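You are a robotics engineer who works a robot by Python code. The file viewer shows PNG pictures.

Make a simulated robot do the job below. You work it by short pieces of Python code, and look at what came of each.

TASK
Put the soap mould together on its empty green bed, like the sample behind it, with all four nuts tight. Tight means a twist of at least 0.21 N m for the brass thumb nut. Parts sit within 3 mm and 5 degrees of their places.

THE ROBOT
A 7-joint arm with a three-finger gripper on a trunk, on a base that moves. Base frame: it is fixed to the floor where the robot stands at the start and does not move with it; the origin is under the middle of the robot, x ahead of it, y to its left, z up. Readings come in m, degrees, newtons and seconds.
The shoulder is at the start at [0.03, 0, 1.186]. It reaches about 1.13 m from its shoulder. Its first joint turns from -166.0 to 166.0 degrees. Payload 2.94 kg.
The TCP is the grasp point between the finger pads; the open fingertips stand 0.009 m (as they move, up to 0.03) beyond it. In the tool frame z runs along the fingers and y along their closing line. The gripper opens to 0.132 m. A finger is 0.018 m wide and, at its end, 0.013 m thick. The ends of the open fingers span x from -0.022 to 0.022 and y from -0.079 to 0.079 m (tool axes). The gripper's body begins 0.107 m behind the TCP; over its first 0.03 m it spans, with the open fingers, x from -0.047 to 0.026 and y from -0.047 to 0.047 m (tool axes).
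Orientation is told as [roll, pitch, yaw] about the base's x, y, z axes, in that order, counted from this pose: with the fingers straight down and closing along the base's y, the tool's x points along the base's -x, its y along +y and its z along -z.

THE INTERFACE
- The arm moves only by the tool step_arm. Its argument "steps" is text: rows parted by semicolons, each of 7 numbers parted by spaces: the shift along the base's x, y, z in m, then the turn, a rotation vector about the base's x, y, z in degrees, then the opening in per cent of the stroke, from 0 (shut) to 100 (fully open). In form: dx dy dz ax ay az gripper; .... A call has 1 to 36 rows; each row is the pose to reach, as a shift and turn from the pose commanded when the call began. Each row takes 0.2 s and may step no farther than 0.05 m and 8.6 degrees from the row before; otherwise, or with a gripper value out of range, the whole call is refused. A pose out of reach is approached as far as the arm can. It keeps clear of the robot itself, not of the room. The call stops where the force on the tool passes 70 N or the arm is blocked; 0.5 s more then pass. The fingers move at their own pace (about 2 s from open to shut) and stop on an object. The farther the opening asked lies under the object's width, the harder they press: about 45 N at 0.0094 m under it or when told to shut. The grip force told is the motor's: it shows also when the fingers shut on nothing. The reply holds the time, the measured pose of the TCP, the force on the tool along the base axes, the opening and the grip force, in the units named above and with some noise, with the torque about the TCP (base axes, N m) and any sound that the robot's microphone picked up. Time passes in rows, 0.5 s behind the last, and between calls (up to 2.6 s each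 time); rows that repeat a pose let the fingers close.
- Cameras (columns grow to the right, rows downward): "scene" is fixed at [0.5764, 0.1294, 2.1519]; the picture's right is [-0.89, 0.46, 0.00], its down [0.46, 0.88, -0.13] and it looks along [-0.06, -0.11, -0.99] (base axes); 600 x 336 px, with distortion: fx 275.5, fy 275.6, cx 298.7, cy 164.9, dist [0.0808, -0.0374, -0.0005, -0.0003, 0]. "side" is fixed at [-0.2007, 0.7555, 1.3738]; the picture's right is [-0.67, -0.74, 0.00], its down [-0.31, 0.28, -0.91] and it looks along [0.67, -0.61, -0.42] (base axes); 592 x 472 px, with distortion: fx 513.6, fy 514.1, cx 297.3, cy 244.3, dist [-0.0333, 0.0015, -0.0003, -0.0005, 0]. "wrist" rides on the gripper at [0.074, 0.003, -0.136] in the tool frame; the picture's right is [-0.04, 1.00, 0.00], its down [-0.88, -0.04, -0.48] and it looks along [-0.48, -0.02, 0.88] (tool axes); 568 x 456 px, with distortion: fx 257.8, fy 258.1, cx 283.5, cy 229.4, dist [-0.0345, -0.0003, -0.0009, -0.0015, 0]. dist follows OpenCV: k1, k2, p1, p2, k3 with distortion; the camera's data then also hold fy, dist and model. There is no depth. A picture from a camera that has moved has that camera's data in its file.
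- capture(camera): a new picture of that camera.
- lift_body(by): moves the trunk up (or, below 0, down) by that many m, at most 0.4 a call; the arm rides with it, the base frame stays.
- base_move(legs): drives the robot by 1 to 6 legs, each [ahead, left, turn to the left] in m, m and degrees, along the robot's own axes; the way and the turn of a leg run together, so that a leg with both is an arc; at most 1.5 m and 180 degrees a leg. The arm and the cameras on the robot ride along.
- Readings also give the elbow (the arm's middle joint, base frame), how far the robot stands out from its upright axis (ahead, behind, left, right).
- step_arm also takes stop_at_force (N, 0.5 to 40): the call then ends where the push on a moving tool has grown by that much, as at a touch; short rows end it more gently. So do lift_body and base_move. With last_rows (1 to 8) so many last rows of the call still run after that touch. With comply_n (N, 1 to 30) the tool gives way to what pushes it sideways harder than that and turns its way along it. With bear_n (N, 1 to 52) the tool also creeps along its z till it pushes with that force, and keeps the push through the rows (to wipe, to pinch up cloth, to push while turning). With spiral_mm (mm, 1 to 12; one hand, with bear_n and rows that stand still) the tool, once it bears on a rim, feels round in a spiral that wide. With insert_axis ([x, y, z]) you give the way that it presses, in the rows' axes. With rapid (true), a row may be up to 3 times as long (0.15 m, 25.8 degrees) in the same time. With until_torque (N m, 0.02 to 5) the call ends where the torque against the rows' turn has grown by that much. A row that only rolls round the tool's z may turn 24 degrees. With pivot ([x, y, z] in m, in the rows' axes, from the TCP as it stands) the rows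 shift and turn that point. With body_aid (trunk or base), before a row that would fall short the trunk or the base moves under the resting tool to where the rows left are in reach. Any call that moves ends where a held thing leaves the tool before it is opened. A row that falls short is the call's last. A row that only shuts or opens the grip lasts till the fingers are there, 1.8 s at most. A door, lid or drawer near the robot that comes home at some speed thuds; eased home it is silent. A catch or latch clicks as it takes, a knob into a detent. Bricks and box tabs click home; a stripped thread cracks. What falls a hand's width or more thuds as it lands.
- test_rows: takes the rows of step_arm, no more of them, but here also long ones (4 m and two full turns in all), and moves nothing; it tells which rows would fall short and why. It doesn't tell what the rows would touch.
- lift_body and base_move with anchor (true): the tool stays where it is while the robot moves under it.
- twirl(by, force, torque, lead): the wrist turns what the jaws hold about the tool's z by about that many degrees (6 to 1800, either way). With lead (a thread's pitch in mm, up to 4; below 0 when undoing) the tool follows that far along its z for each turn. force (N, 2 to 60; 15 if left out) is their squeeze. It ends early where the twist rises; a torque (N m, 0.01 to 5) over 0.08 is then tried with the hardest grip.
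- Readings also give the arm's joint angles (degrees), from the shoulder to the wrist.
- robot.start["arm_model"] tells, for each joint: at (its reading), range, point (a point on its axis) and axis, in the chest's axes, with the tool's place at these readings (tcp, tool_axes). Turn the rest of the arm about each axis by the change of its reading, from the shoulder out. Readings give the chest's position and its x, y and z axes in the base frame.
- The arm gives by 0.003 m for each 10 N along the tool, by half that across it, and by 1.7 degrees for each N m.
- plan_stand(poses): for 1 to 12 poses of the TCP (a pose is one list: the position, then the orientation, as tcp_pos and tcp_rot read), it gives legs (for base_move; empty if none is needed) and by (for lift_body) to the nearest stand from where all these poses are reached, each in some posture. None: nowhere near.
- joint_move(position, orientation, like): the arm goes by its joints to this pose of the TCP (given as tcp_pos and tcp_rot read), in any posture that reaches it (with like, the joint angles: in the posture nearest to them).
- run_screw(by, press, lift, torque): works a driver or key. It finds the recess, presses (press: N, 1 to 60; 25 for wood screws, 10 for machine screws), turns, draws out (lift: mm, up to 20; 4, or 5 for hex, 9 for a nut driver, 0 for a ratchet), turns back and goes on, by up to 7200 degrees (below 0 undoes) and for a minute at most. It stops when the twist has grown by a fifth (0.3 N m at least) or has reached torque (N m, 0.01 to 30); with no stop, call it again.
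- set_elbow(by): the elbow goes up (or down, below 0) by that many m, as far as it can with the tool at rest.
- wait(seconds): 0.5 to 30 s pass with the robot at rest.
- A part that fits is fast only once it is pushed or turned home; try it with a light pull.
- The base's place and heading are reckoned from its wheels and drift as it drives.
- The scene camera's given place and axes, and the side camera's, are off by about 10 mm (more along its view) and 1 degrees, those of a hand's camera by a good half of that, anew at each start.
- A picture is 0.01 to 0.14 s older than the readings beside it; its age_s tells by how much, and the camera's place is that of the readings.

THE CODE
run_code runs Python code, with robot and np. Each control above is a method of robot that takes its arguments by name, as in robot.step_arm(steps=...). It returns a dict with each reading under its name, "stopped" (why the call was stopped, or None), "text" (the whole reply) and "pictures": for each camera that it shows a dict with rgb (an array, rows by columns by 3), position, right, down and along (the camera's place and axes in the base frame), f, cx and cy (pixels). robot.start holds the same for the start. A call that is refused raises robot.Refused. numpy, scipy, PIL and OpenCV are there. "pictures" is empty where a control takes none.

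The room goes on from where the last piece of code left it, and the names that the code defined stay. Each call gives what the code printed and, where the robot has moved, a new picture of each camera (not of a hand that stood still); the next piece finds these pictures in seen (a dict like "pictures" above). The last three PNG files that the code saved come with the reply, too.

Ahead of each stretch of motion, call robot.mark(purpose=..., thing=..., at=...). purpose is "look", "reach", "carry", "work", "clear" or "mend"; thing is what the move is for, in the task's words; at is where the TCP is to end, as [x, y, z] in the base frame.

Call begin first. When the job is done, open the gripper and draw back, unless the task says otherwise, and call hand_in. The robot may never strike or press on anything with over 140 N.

Request:
begin()

```text
The code runs in /workdir/runs/start0.
t: 0.0
tcp_pos: [0.3533, -0.3528, 1.1406]
tcp_rot: [0.1, 0.1, 0.0]
wrist_force: [0.1, -0.2, 0.7]
ft_torque: [-0.01, -0.01, -0.01]
finger_gap: 0.1322
grasp_force: 0.0
joint angles: [47.6, -2.1, 22.4, 103.4, 0.1, 56.3, -47.7]
elbow: [0.1043, -0.0798, 1.6038]
trunk travel left (down, up): [-0.25, 0.29]
robot x, y, heading: [-0.0004, 0.0, 0.3]
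stands out: [0.417, 0.27, 0.27, 0.441]
chest position: [0.0033, -0.001, 1.1845]
chest axes: [[1.0, 0.0, -0.0025], [0.0, 1.0, 0.0012], [0.0025, -0.0012, 1.0]]
at 0 s; pictures: scene, wrist, side
```

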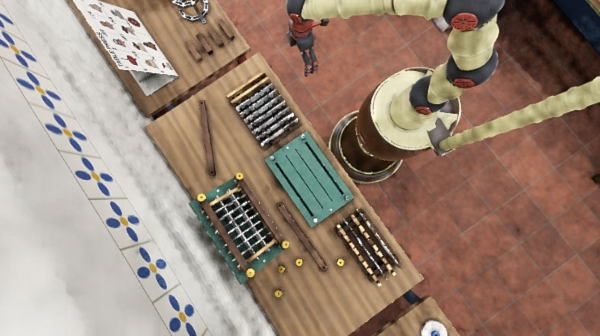

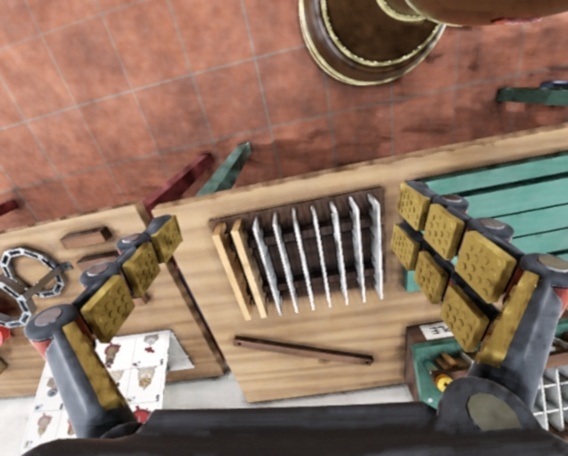

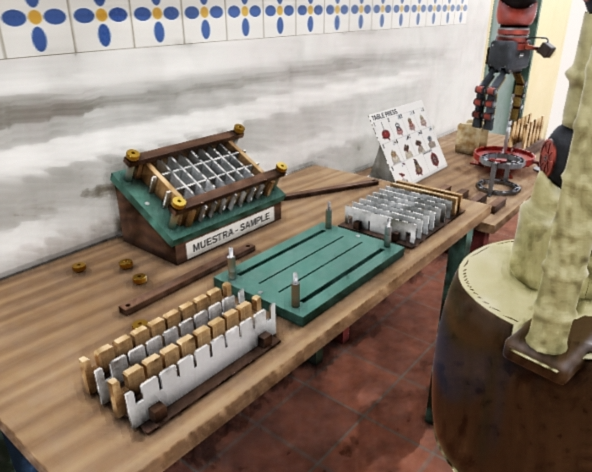

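```python
import cv2, os, json
from PIL import Image
print(robot.start.keys())
print(robot.start['text'])
print(robot.start['arm_model'])
P=robot.start['pictures']
for k,v in P.items():
    print(k,{a:b for a,b in v.items() if a!='rgb'})
def crop(img,x0,y0,x1,y1,s,name):
    c=img[y0:y1,x0:x1]
    c=cv2.resize(c,None,fx=s,fy=s,interpolation=cv2.INTER_CUBIC)
    Image.fromarray(c).save(name)
crop(P['scene']['rgb'],140,40,440,336,4,'a.png')
crop(P['side']['rgb'],90,100,310,290,6,'b.png')
crop(P['side']['rgb'],60,240,320,450,5,'c.png')
```

```text
dict_keys(['stopped', 'text', 't', 'tcp_pos', 'tcp_rot', 'wrist_force', 'ft_torque', 'finger_gap', 'grasp_force', 'joint angles', 'elbow', 'trunk travel left (down, up)', 'robot x, y, heading', 'stands out', 'chest position', 'chest axes', 'pictures', 'arm_model'])
t: 0.0
tcp_pos: [0.3533, -0.3528, 1.1406]
tcp_rot: [0.1, 0.1, 0.0]
wrist_force: [0.1, -0.2, 0.7]
ft_torque: [-0.01, -0.01, -0.01]
finger_gap: 0.1322
grasp_force: 0.0
joint angles: [47.6, -2.1, 22.4, 103.4, 0.1, 56.3, -47.7]
elbow: [0.1043, -0.0798, 1.6038]
trunk travel left (down, up): [-0.25, 0.29]
robot x, y, heading: [-0.0004, 0.0, 0.3]
stands out: [0.417, 0.27, 0.27, 0.441]
chest position: [0.0033, -0.001, 1.1845]
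chest axes: [[1.0, 0.0, -0.0025], [0.0, 1.0, 0.0012], [0.0025, -0.0012, 1.0]]
{'at': [47.65, -2.15, 22.42, 103.38, 0.06, 56.28, -47.68], 'range': [[-164.0, 164.0], [-84.0, 118.0], [-26.0, 95.0], [2.0, 147.0], [-164.0, 164.0], [-115.0, 115.0], [-172.0, 172.0]], 'point': [[0.0274, 0.0013, -0.1769], [0.027, 0.0015, 0.0011], [0.0208, 0.008, 0.2246], [0.0987, -0.0779, 0.4202], [0.1884, -0.1762, 0.3819], [0.3462, -0.3491, 0.227], [0.3465, -0.3492, 0.157]], 'axis': [[0.0025, -0.0012, -1.0], [0.739, 0.6737, 0.001], [0.739, 0.6737, 0.001], [0.739, 0.6737, 0.001], [0.5622, -0.6158, -0.552], [0.7394, 0.6733, 0.0019], [0.004, -0.0015, -1.0]], 'slides': [False, False, False, False, False, False, False], 'tcp': [0.3473, -0.3495, -0.041], 'tool_axes': [[-1.0, 0.0, -0.004], [0.0, 1.0, -0.0015], [0.004, -0.0015, -1.0]]}
scene {'position': array([0.5764, 0.1294, 2.1519]), 'right': array([-0.8884,  0.4591,  0.    ]), 'down': array([ 0.4555,  0.8814, -0.1254]), 'along': array([-0.0576, -0.1114, -0.9921]), 'f': 275.5, 'cx': 298.7, 'cy': 164.9, 'fy': 275.6, 'dist': array([ 0.0808, -0.0374, -0.0005, -0.0003,  0.    ]), 'model': 'radial', 'age_s': 0.091}
wrist {'position': array([ 0.2786, -0.3485,  1.2778]), 'right': array([4.280e-02, 9.991e-01, 2.000e-04]), 'down': array([ 0.8793, -0.0378,  0.4748]), 'along': array([ 0.4744, -0.0201, -0.8801]), 'f': 257.8, 'cx': 283.5, 'cy': 229.4, 'fy': 258.1, 'dist': array([-0.0345, -0.0003, -0.0009, -0.0015,  0.    ]), 'model': 'radial', 'age_s': 0.032}
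side {'position': array([-0.2007,  0.7555,  1.3738]), 'right': array([-0.6727, -0.7399,  0.    ]), 'down': array([-0.3104,  0.2822, -0.9078]), 'along': array([ 0.6716, -0.6107, -0.4195]), 'f': 513.6, 'cx': 297.3, 'cy': 244.3, 'fy': 514.1, 'dist': array([-0.0333,  0.0015, -0.0003, -0.0005,  0.    ]), 'model': 'radial', 'age_s': 0.049}
at 0 s; pictures: a.png, b.png, c.png
```

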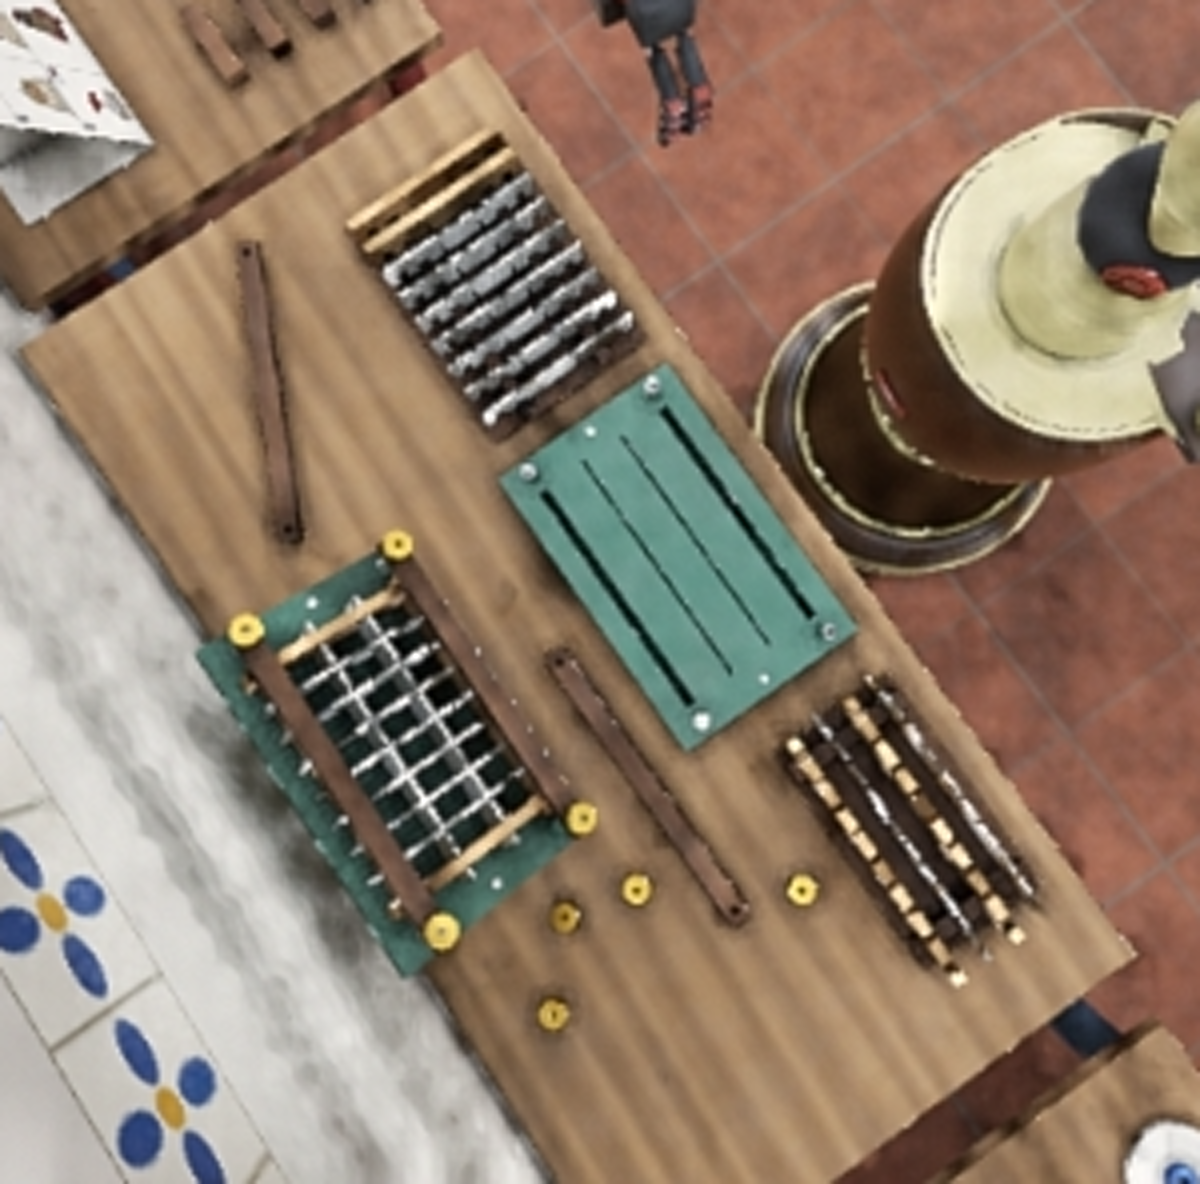

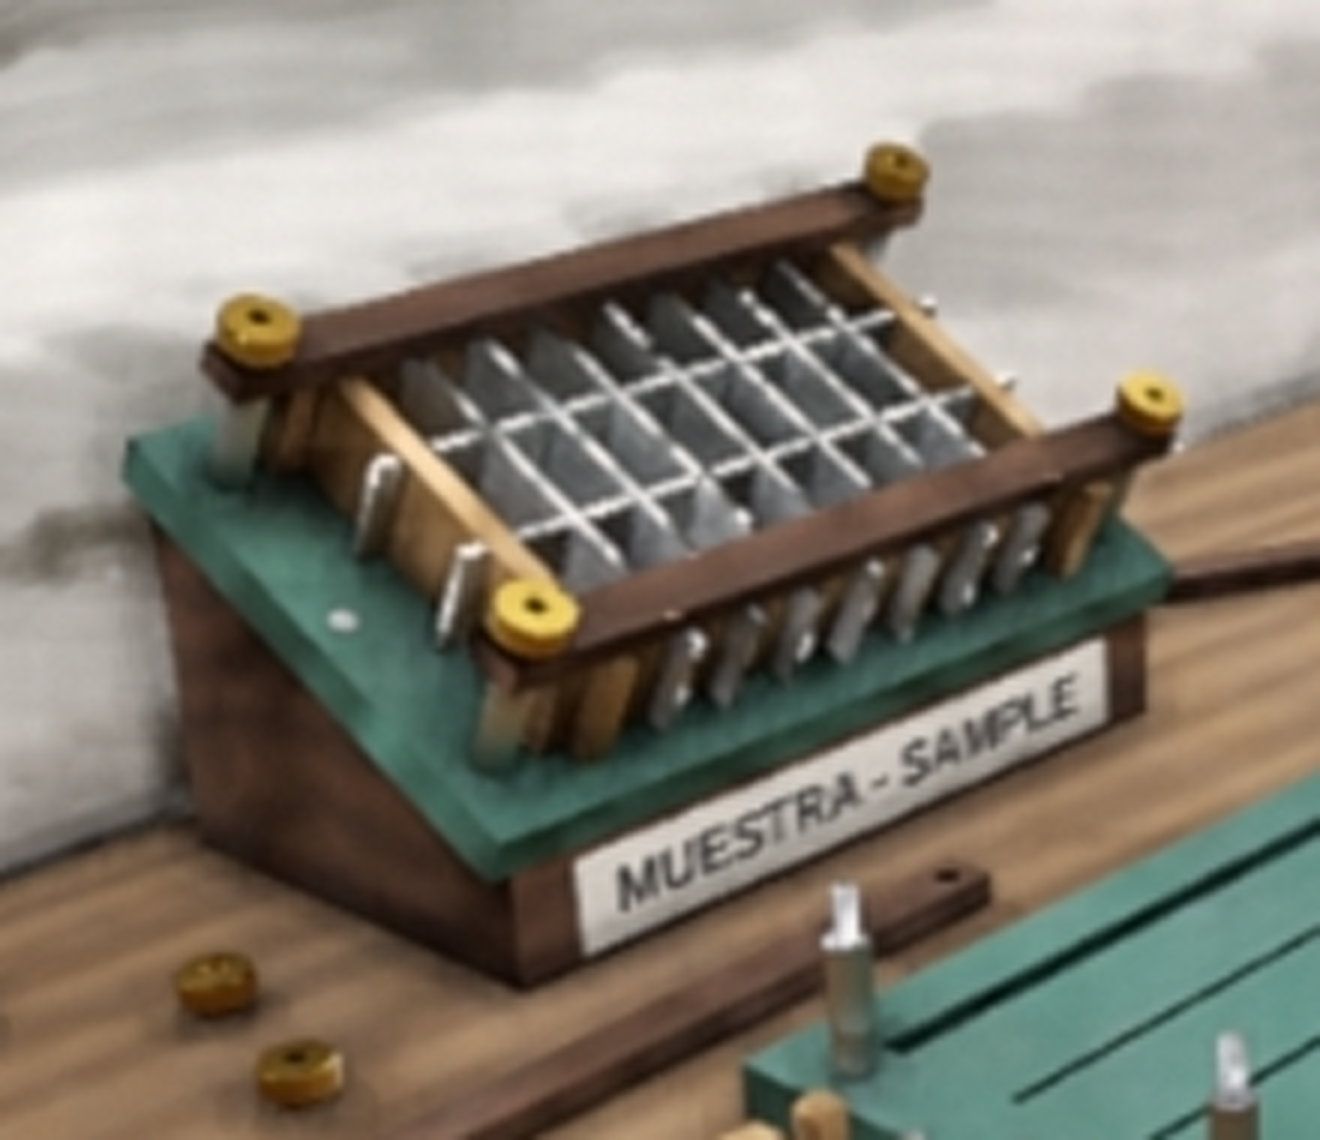

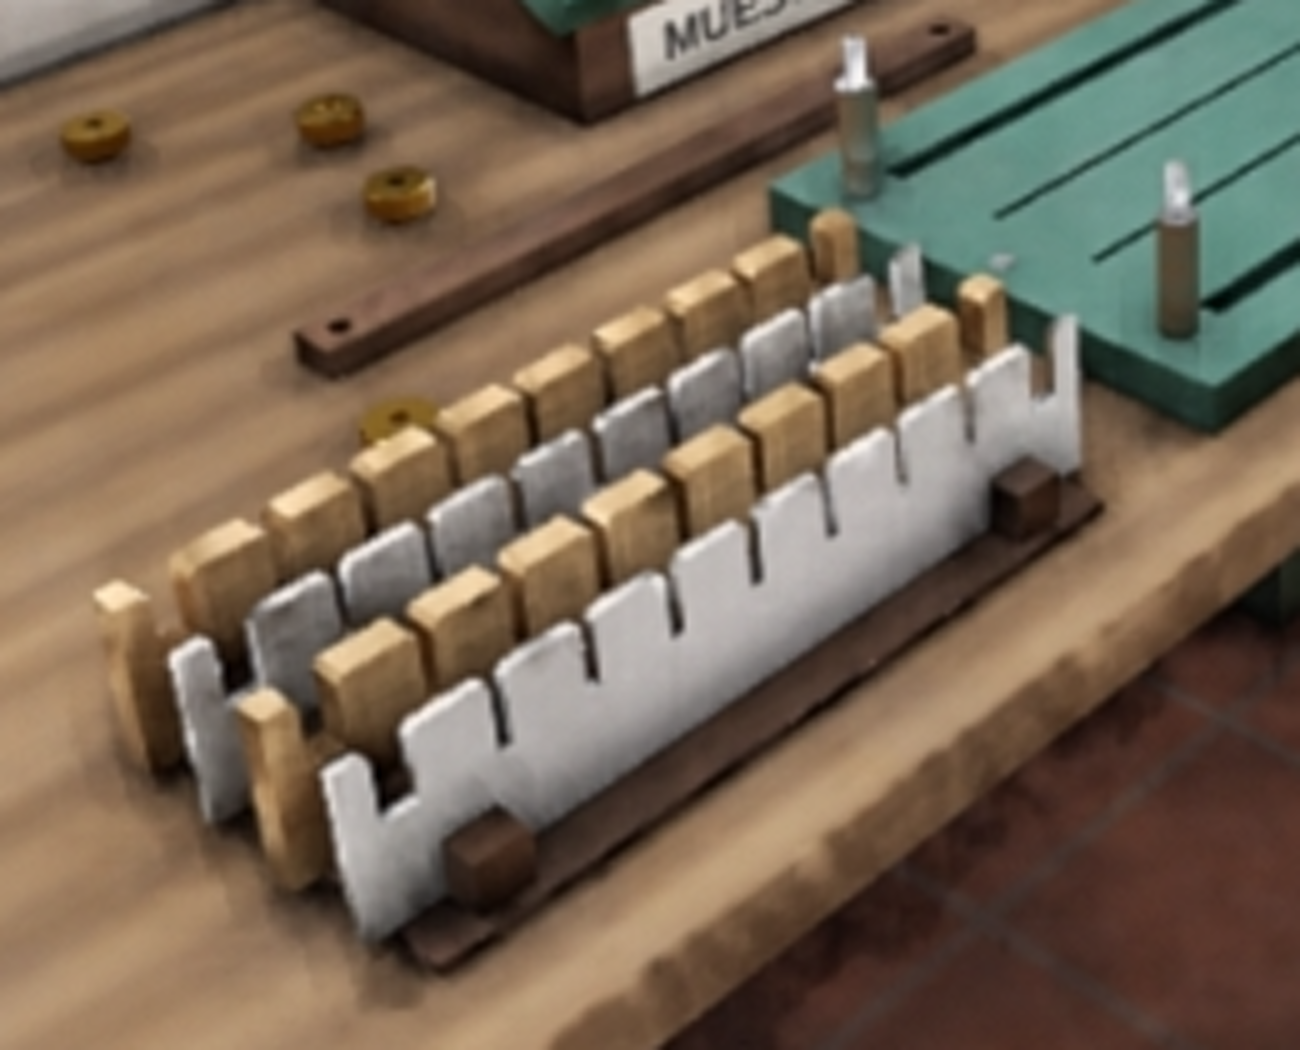

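```python
crop(P['side']['rgb'],300,160,480,280,7,'a.png')
crop(P['wrist']['rgb'],190,160,450,400,5,'b.png')
crop(P['side']['rgb'],200,190,420,340,6,'c.png')
```

```text
at 0 s; pictures: a.png, b.png, c.png
```

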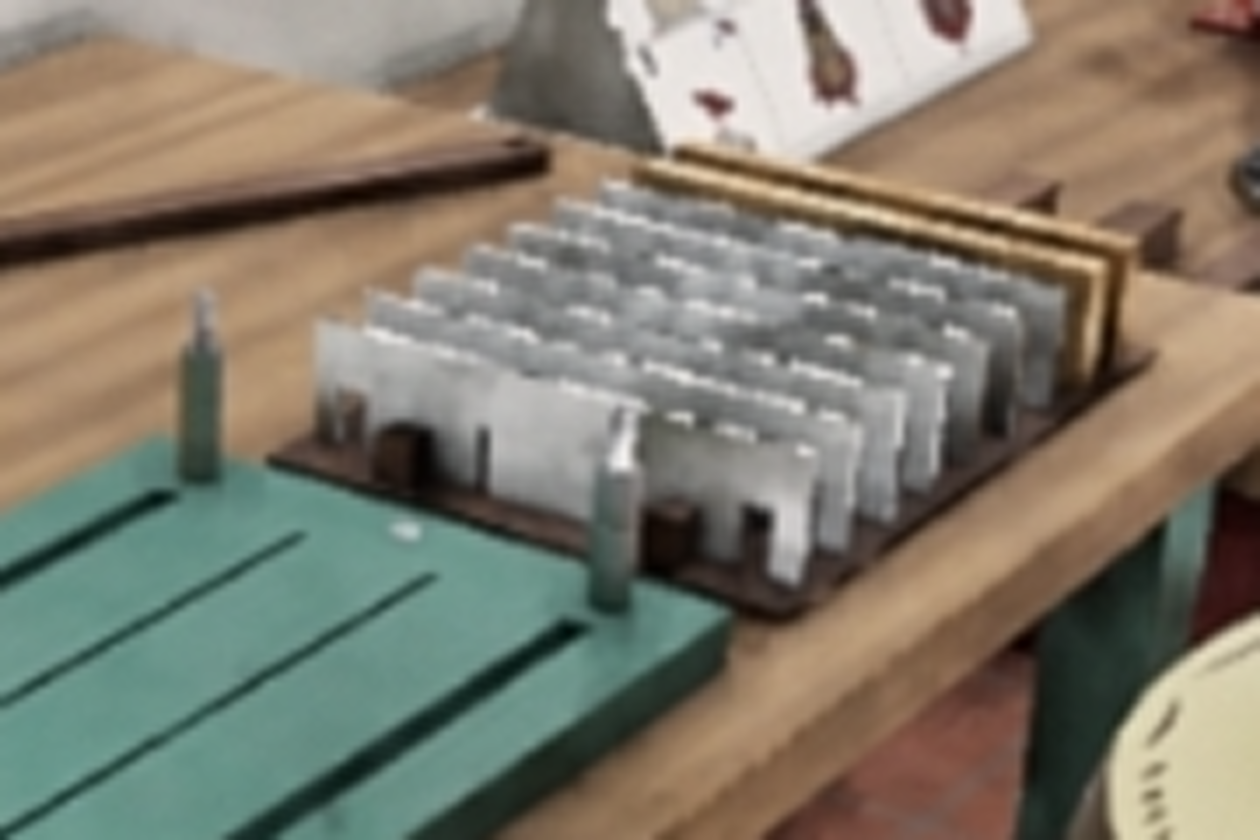

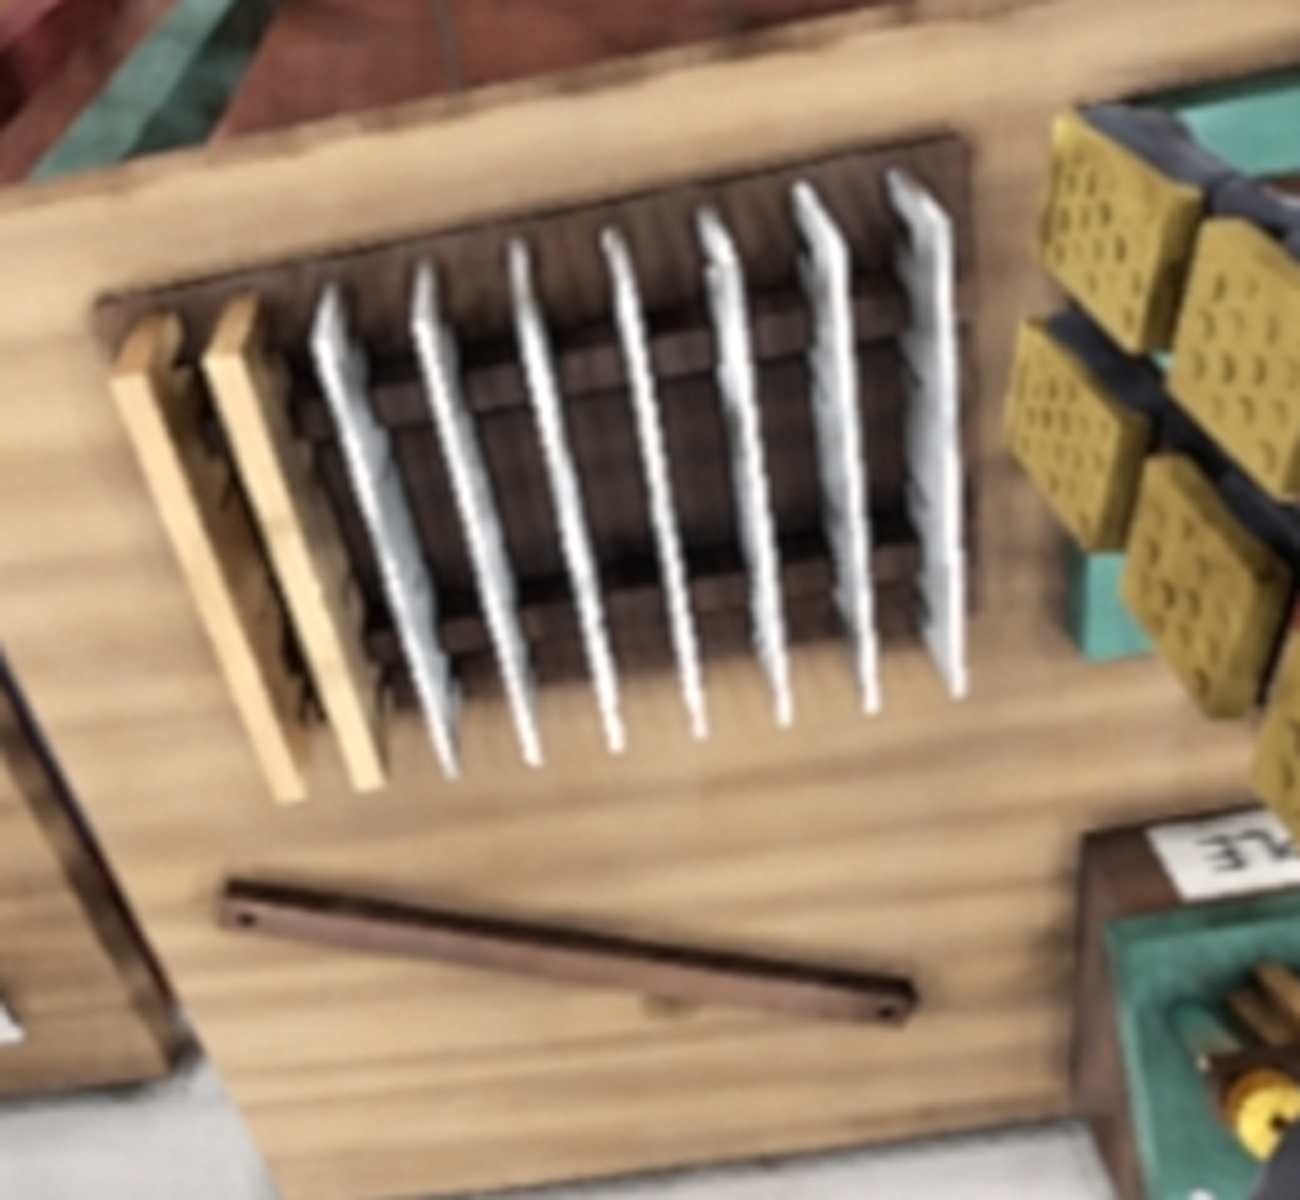

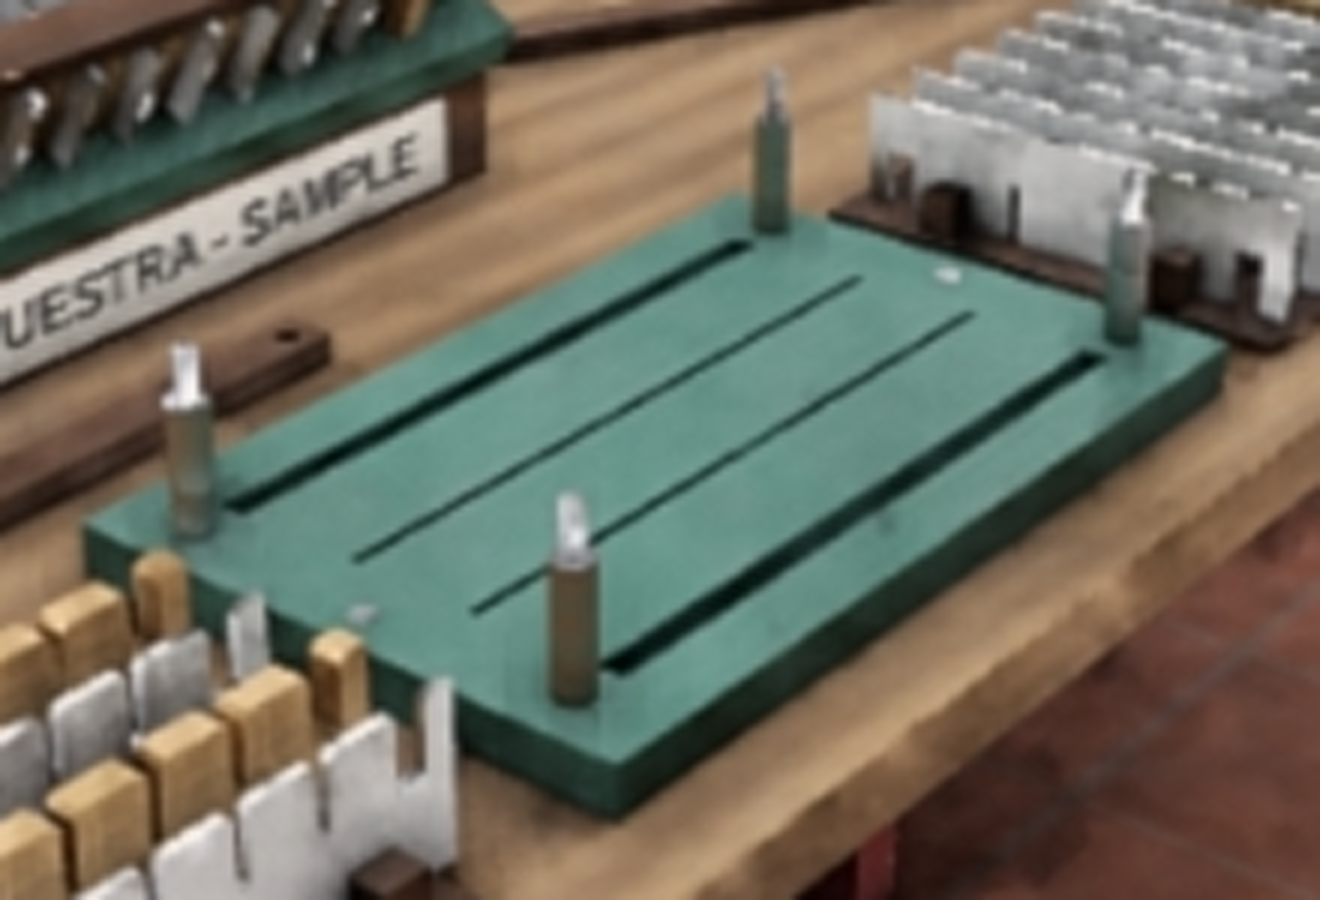

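```python
from scipy.spatial.transform import Rotation as Rot
from scipy.optimize import least_squares
np.set_printoptions(precision=4,suppress=True,linewidth=150)
def cap(name,n=1):
    ims=[];c=None
    for i in range(n):
        r=robot.capture(camera=name)
        c=r['pictures'][name]; ims.append(c['rgb'].astype(np.float32))
    c=dict(c); c['rgb']=np.clip(np.mean(ims,0)+0.5,0,255).astype(np.uint8); c['f32']=np.mean(ims,0); c['r']={k:v for k,v in r.items() if k!='pictures'}
    return c
def camR(c):
    R=np.array([c['right'],c['down'],c['along']],float)
    u,s,vt=np.linalg.svd(R); return u@vt
def Kof(c): return np.array([[c['f'],0,c['cx']],[0,c['fy'],c['cy']],[0,0,1.]])
def proj(c,X):
    X=np.atleast_2d(np.array(X,float)); Y=(X-c['position'])@camR(c).T
    x=Y[:,0]/Y[:,2]; y=Y[:,1]/Y[:,2]; k1,k2,p1,p2,k3=c['dist']; r2=x*x+y*y
    d=1+k1*r2+k2*r2*r2+k3*r2**3
    xd=x*d+2*p1*x*y+p2*(r2+2*x*x); yd=y*d+p1*(r2+2*y*y)+2*p2*x*y
    return np.stack([c['f']*xd+c['cx'],c['fy']*yd+c['cy']],1)
def ray(c,uv):
    uv=np.atleast_2d(np.array(uv,float))
    n=cv2.undistortPointsIter(uv.reshape(-1,1,2),Kof(c),np.array(c['dist'],float),None,None,(3,50,1e-10)).reshape(-1,2)
    d=np.c_[n,np.ones(len(n))]@camR(c); return d/np.linalg.norm(d,axis=1,keepdims=True)
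def onz(c,uv,z):
    d=ray(c,uv); t=(z-c['position'][2])/d[:,2]; return c['position']+d*t[:,None]
def tri(obs):
    A=np.zeros((3,3));b=np.zeros(3)
    for c,uv in obs:
        d=ray(c,uv)[0]; M=np.eye(3)-np.outer(d,d); A+=M; b+=M@c['position']
    X=np.linalg.solve(A,b)
    return X,[np.round(proj(c,X)[0]-uv,1) for c,uv in obs]
r=robot.capture(camera='side'); print(r.keys(), r.get('t'))
S0=cap('scene',8); D0=cap('side',8); W0=cap('wrist',8)
print(S0['r'])
print(np.abs(D0['f32']-P['side']['rgb']).mean())
def zoom(c,x0,y0,x1,y1,s,name,pts=None,grid=10,gain=1.0,gamma=1.0):
    img=c['f32'] if 'f32' in c else c['rgb'].astype(np.float32)
    M=np.array([[s,0,-x0*s],[0,s,-y0*s]],float)
    o=cv2.warpAffine(img,M,(int((x1-x0)*s),int((y1-y0)*s)),flags=cv2.INTER_CUBIC)
    o=np.clip(255*(np.clip(o*gain,0,255)/255)**gamma,0,255).astype(np.uint8).copy()
    if grid:
        for x in range(int(np.ceil(x0/grid))*grid,int(x1),grid):
            cv2.line(o,(int((x-x0)*s),0),(int((x-x0)*s),8),(255,0,0),1); cv2.putText(o,str(x),(int((x-x0)*s)+2,20),0,0.4,(255,0,0),1)
        for y in range(int(np.ceil(y0/grid))*grid,int(y1),grid):
            cv2.line(o,(0,int((y-y0)*s)),(8,int((y-y0)*s)),(255,0,0),1); cv2.putText(o,str(y),(10,int((y-y0)*s)+4),0,0.4,(255,0,0),1)
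    if pts is not None:
        for p in pts: cv2.drawMarker(o,(int(round((p[0]-x0)*s)),int(round((p[1]-y0)*s))),(255,0,255),cv2.MARKER_CROSS,9,1)
    if name: Image.fromarray(o).save(name)
    return o
zoom(S0,250,120,370,240,10,'a.png'); zoom(D0,205,190,415,335,7,'b.png'); zoom(W0,0,0,568,456,2.5,'c.png',grid=50)
```

```text
dict_keys(['stopped', 'text', 'taken', 'pictures']) None
{'stopped': None, 'text': 'taken', 'taken': ''}
0.6463147
at 0 s; pictures: a.png, b.png, c.png
```

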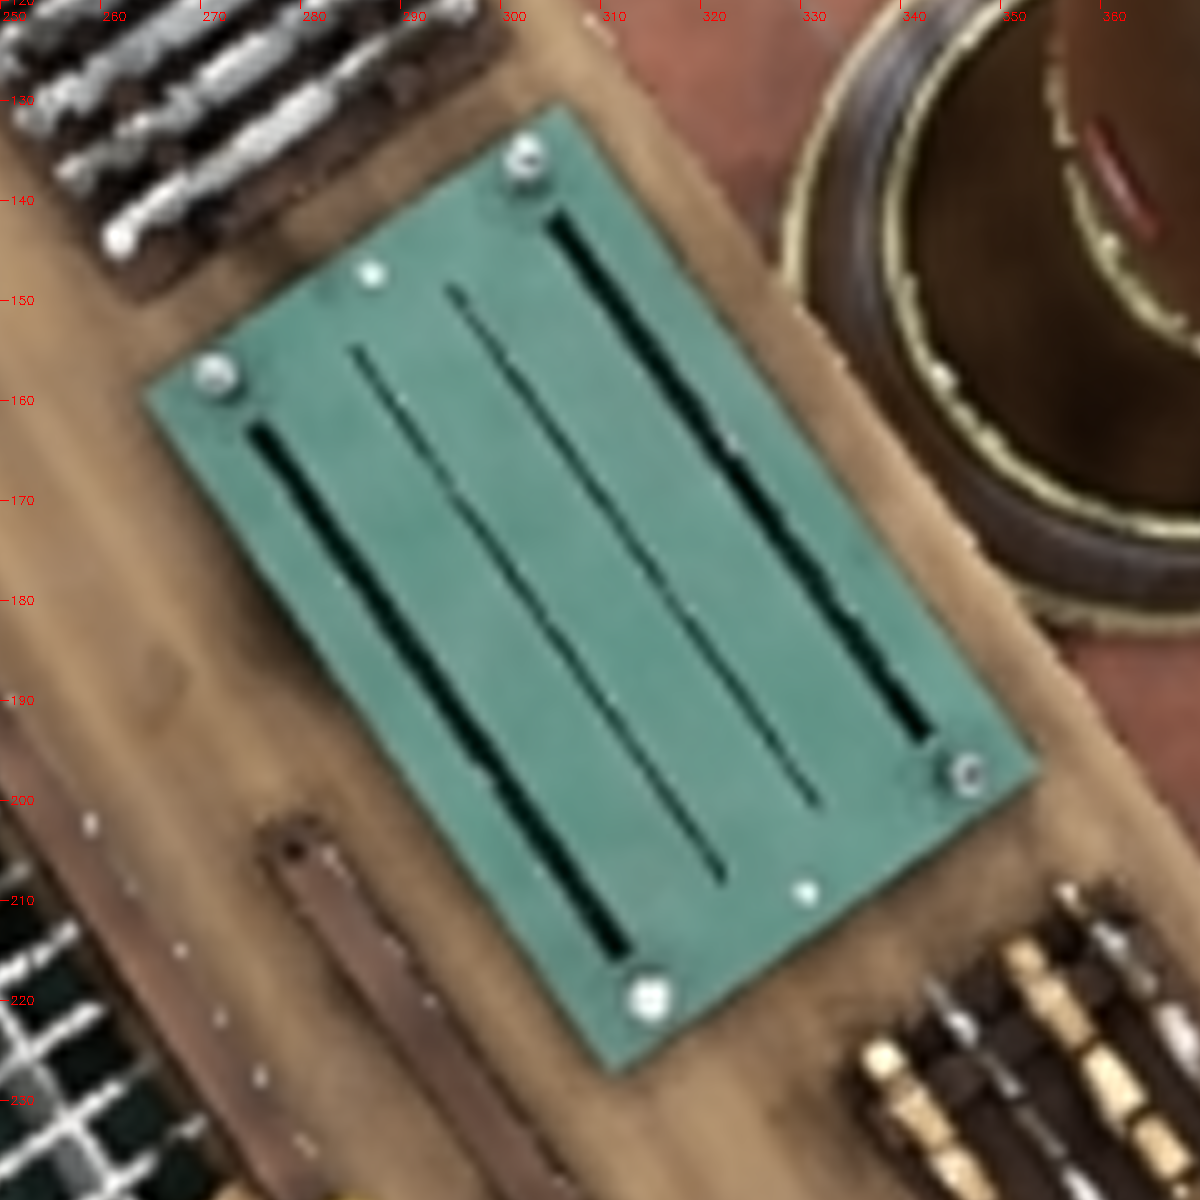

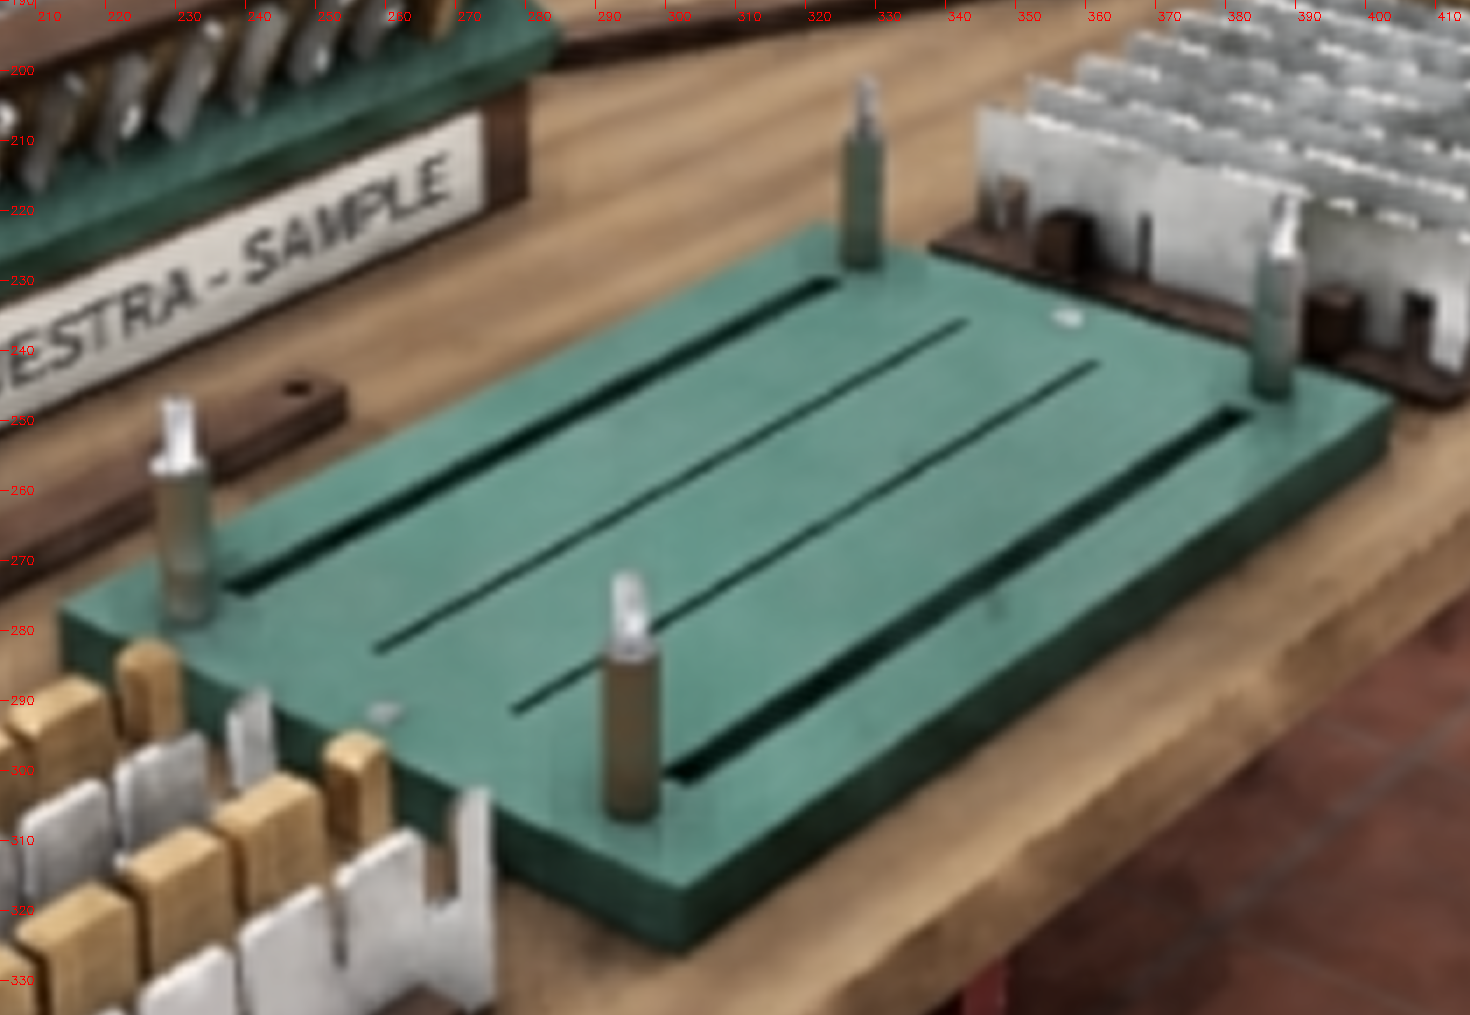

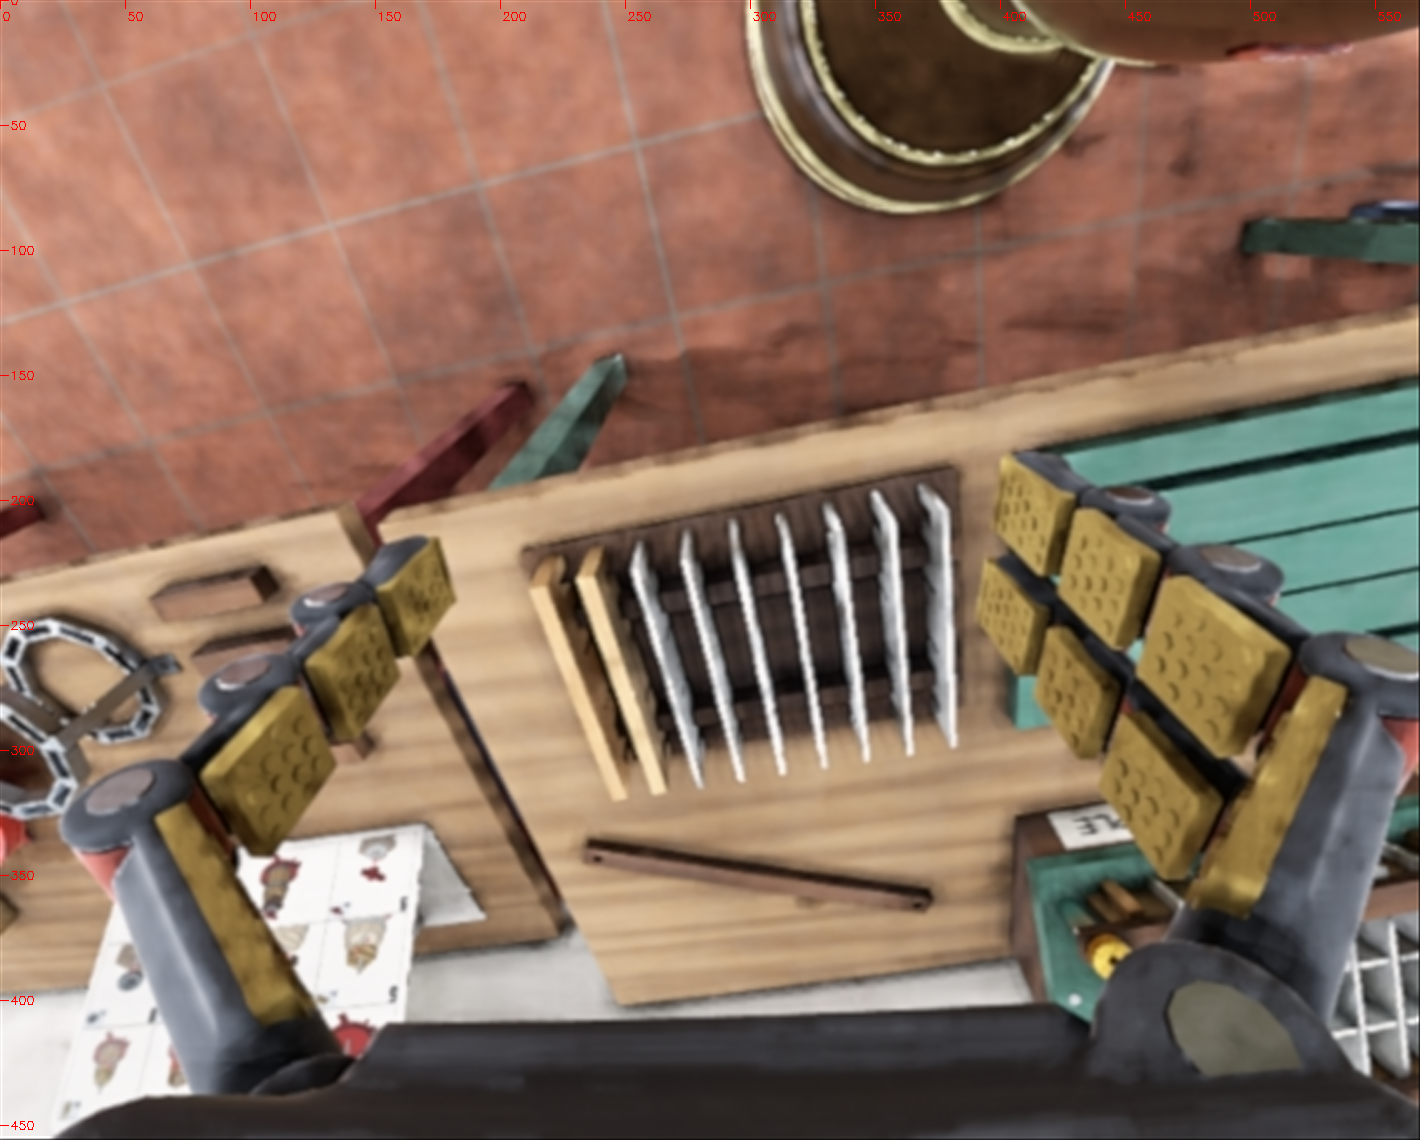

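```python
sc=lambda x,y:np.array([250+x/10,120+y/10]); sd=lambda x,y:np.array([205+x/7,190+y/7])
F={'cNR':(sc(560,100),sd(1395,402)),'cFR':(sc(142,398),sd(820,220)),'cFL':(sc(612,1078),sd(58,608)),'cNL':(sc(1042,768),sd(680,888)),
'sR':(sc(372,273),sd(1068,318)),'sL':(sc(806,892),sd(384,712)),
'g0R':(sc(553,215),sd(1240,410)),'g0L':(sc(925,738),sd(675,778)),'g1R':(sc(450,285),sd(1098,362)),'g1L':(sc(820,806),sd(512,712)),
'g2R':(sc(353,345),sd(968,321)),'g2L':(sc(724,884),sd(373,652)),'g3R':(sc(255,426),sd(828,282)),'g3L':(sc(624,957),sd(232,592)),
'pNR':(sc(525,157),sd(1288,198)),'pFR':(sc(214,373),sd(865,78)),'pFL':(sc(650,999),sd(177,402)),'pNL':(sc(967,774),sd(628,577))}
for k,(a,b) in F.items():
    X,e=tri([(S0,a),(D0,b)]); print(k,X,e)
zoom(S0,320,195,415,295,12,'a.png'); zoom(D0,70,270,290,440,6,'b.png'); zoom(S0,180,150,350,310,8,'c.png')
```

```text
cNR [ 0.4048 -0.1365  0.8838] [array([-0.8,  2.2]), array([ 5. , -0.9])]
cFR [ 0.639  -0.1023  0.8842] [array([-0.4,  1.5]), array([ 2.9, -0.3])]
cFL [0.5846 0.2674 0.8814] [array([-0. ,  0.4]), array([0.9, 0. ])]
cNL [0.3494 0.2369 0.8863] [array([-0.3,  1.1]), array([ 3. , -0.2])]
sR [ 0.5192 -0.1043  0.8848] [array([-0.6,  1.9]), array([ 4. , -0.5])]
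sL [0.4697 0.2364 0.8844] [array([-0.1,  0.9]), array([ 2.1, -0.1])]
g0R [ 0.4322 -0.0896  0.8858] [array([-0.7,  2. ]), array([ 4.5, -0.7])]
g0L [0.3899 0.201  0.8852] [array([-0.3,  1.2]), array([ 2.9, -0.2])]
g1R [ 0.4888 -0.0833  0.885 ] [array([-0.6,  1.7]), array([ 3.6, -0.5])]
g1L [0.4472 0.2071 0.8829] [array([-0.3,  1.4]), array([ 3.3, -0.2])]
g2R [ 0.542  -0.0786  0.8836] [array([-0.5,  1.8]), array([ 3.7, -0.4])]
g2L [0.5007 0.2161 0.8826] [array([-0.1,  0.8]), array([ 1.9, -0. ])]
g3R [ 0.5986 -0.0665  0.8831] [array([-0.4,  1.6]), array([ 3.1, -0.3])]
g3L [0.5562 0.2242 0.8824] [array([-0.1,  0.8]), array([ 1.8, -0. ])]
pNR [ 0.4373 -0.1086  0.9516] [array([-0.6,  1.6]), array([ 3.4, -0.6])]
pFR [ 0.6026 -0.0853  0.9523] [array([-0.4,  1.5]), array([ 2.8, -0.3])]
pFL [0.5555 0.2399 0.9482] [array([-0.1,  0.8]), array([1.8, 0. ])]
pNL [0.3903 0.2185 0.9506] [array([-0.2,  1. ]), array([ 2.4, -0.1])]
at 0 s; pictures: a.png, b.png, c.png
```

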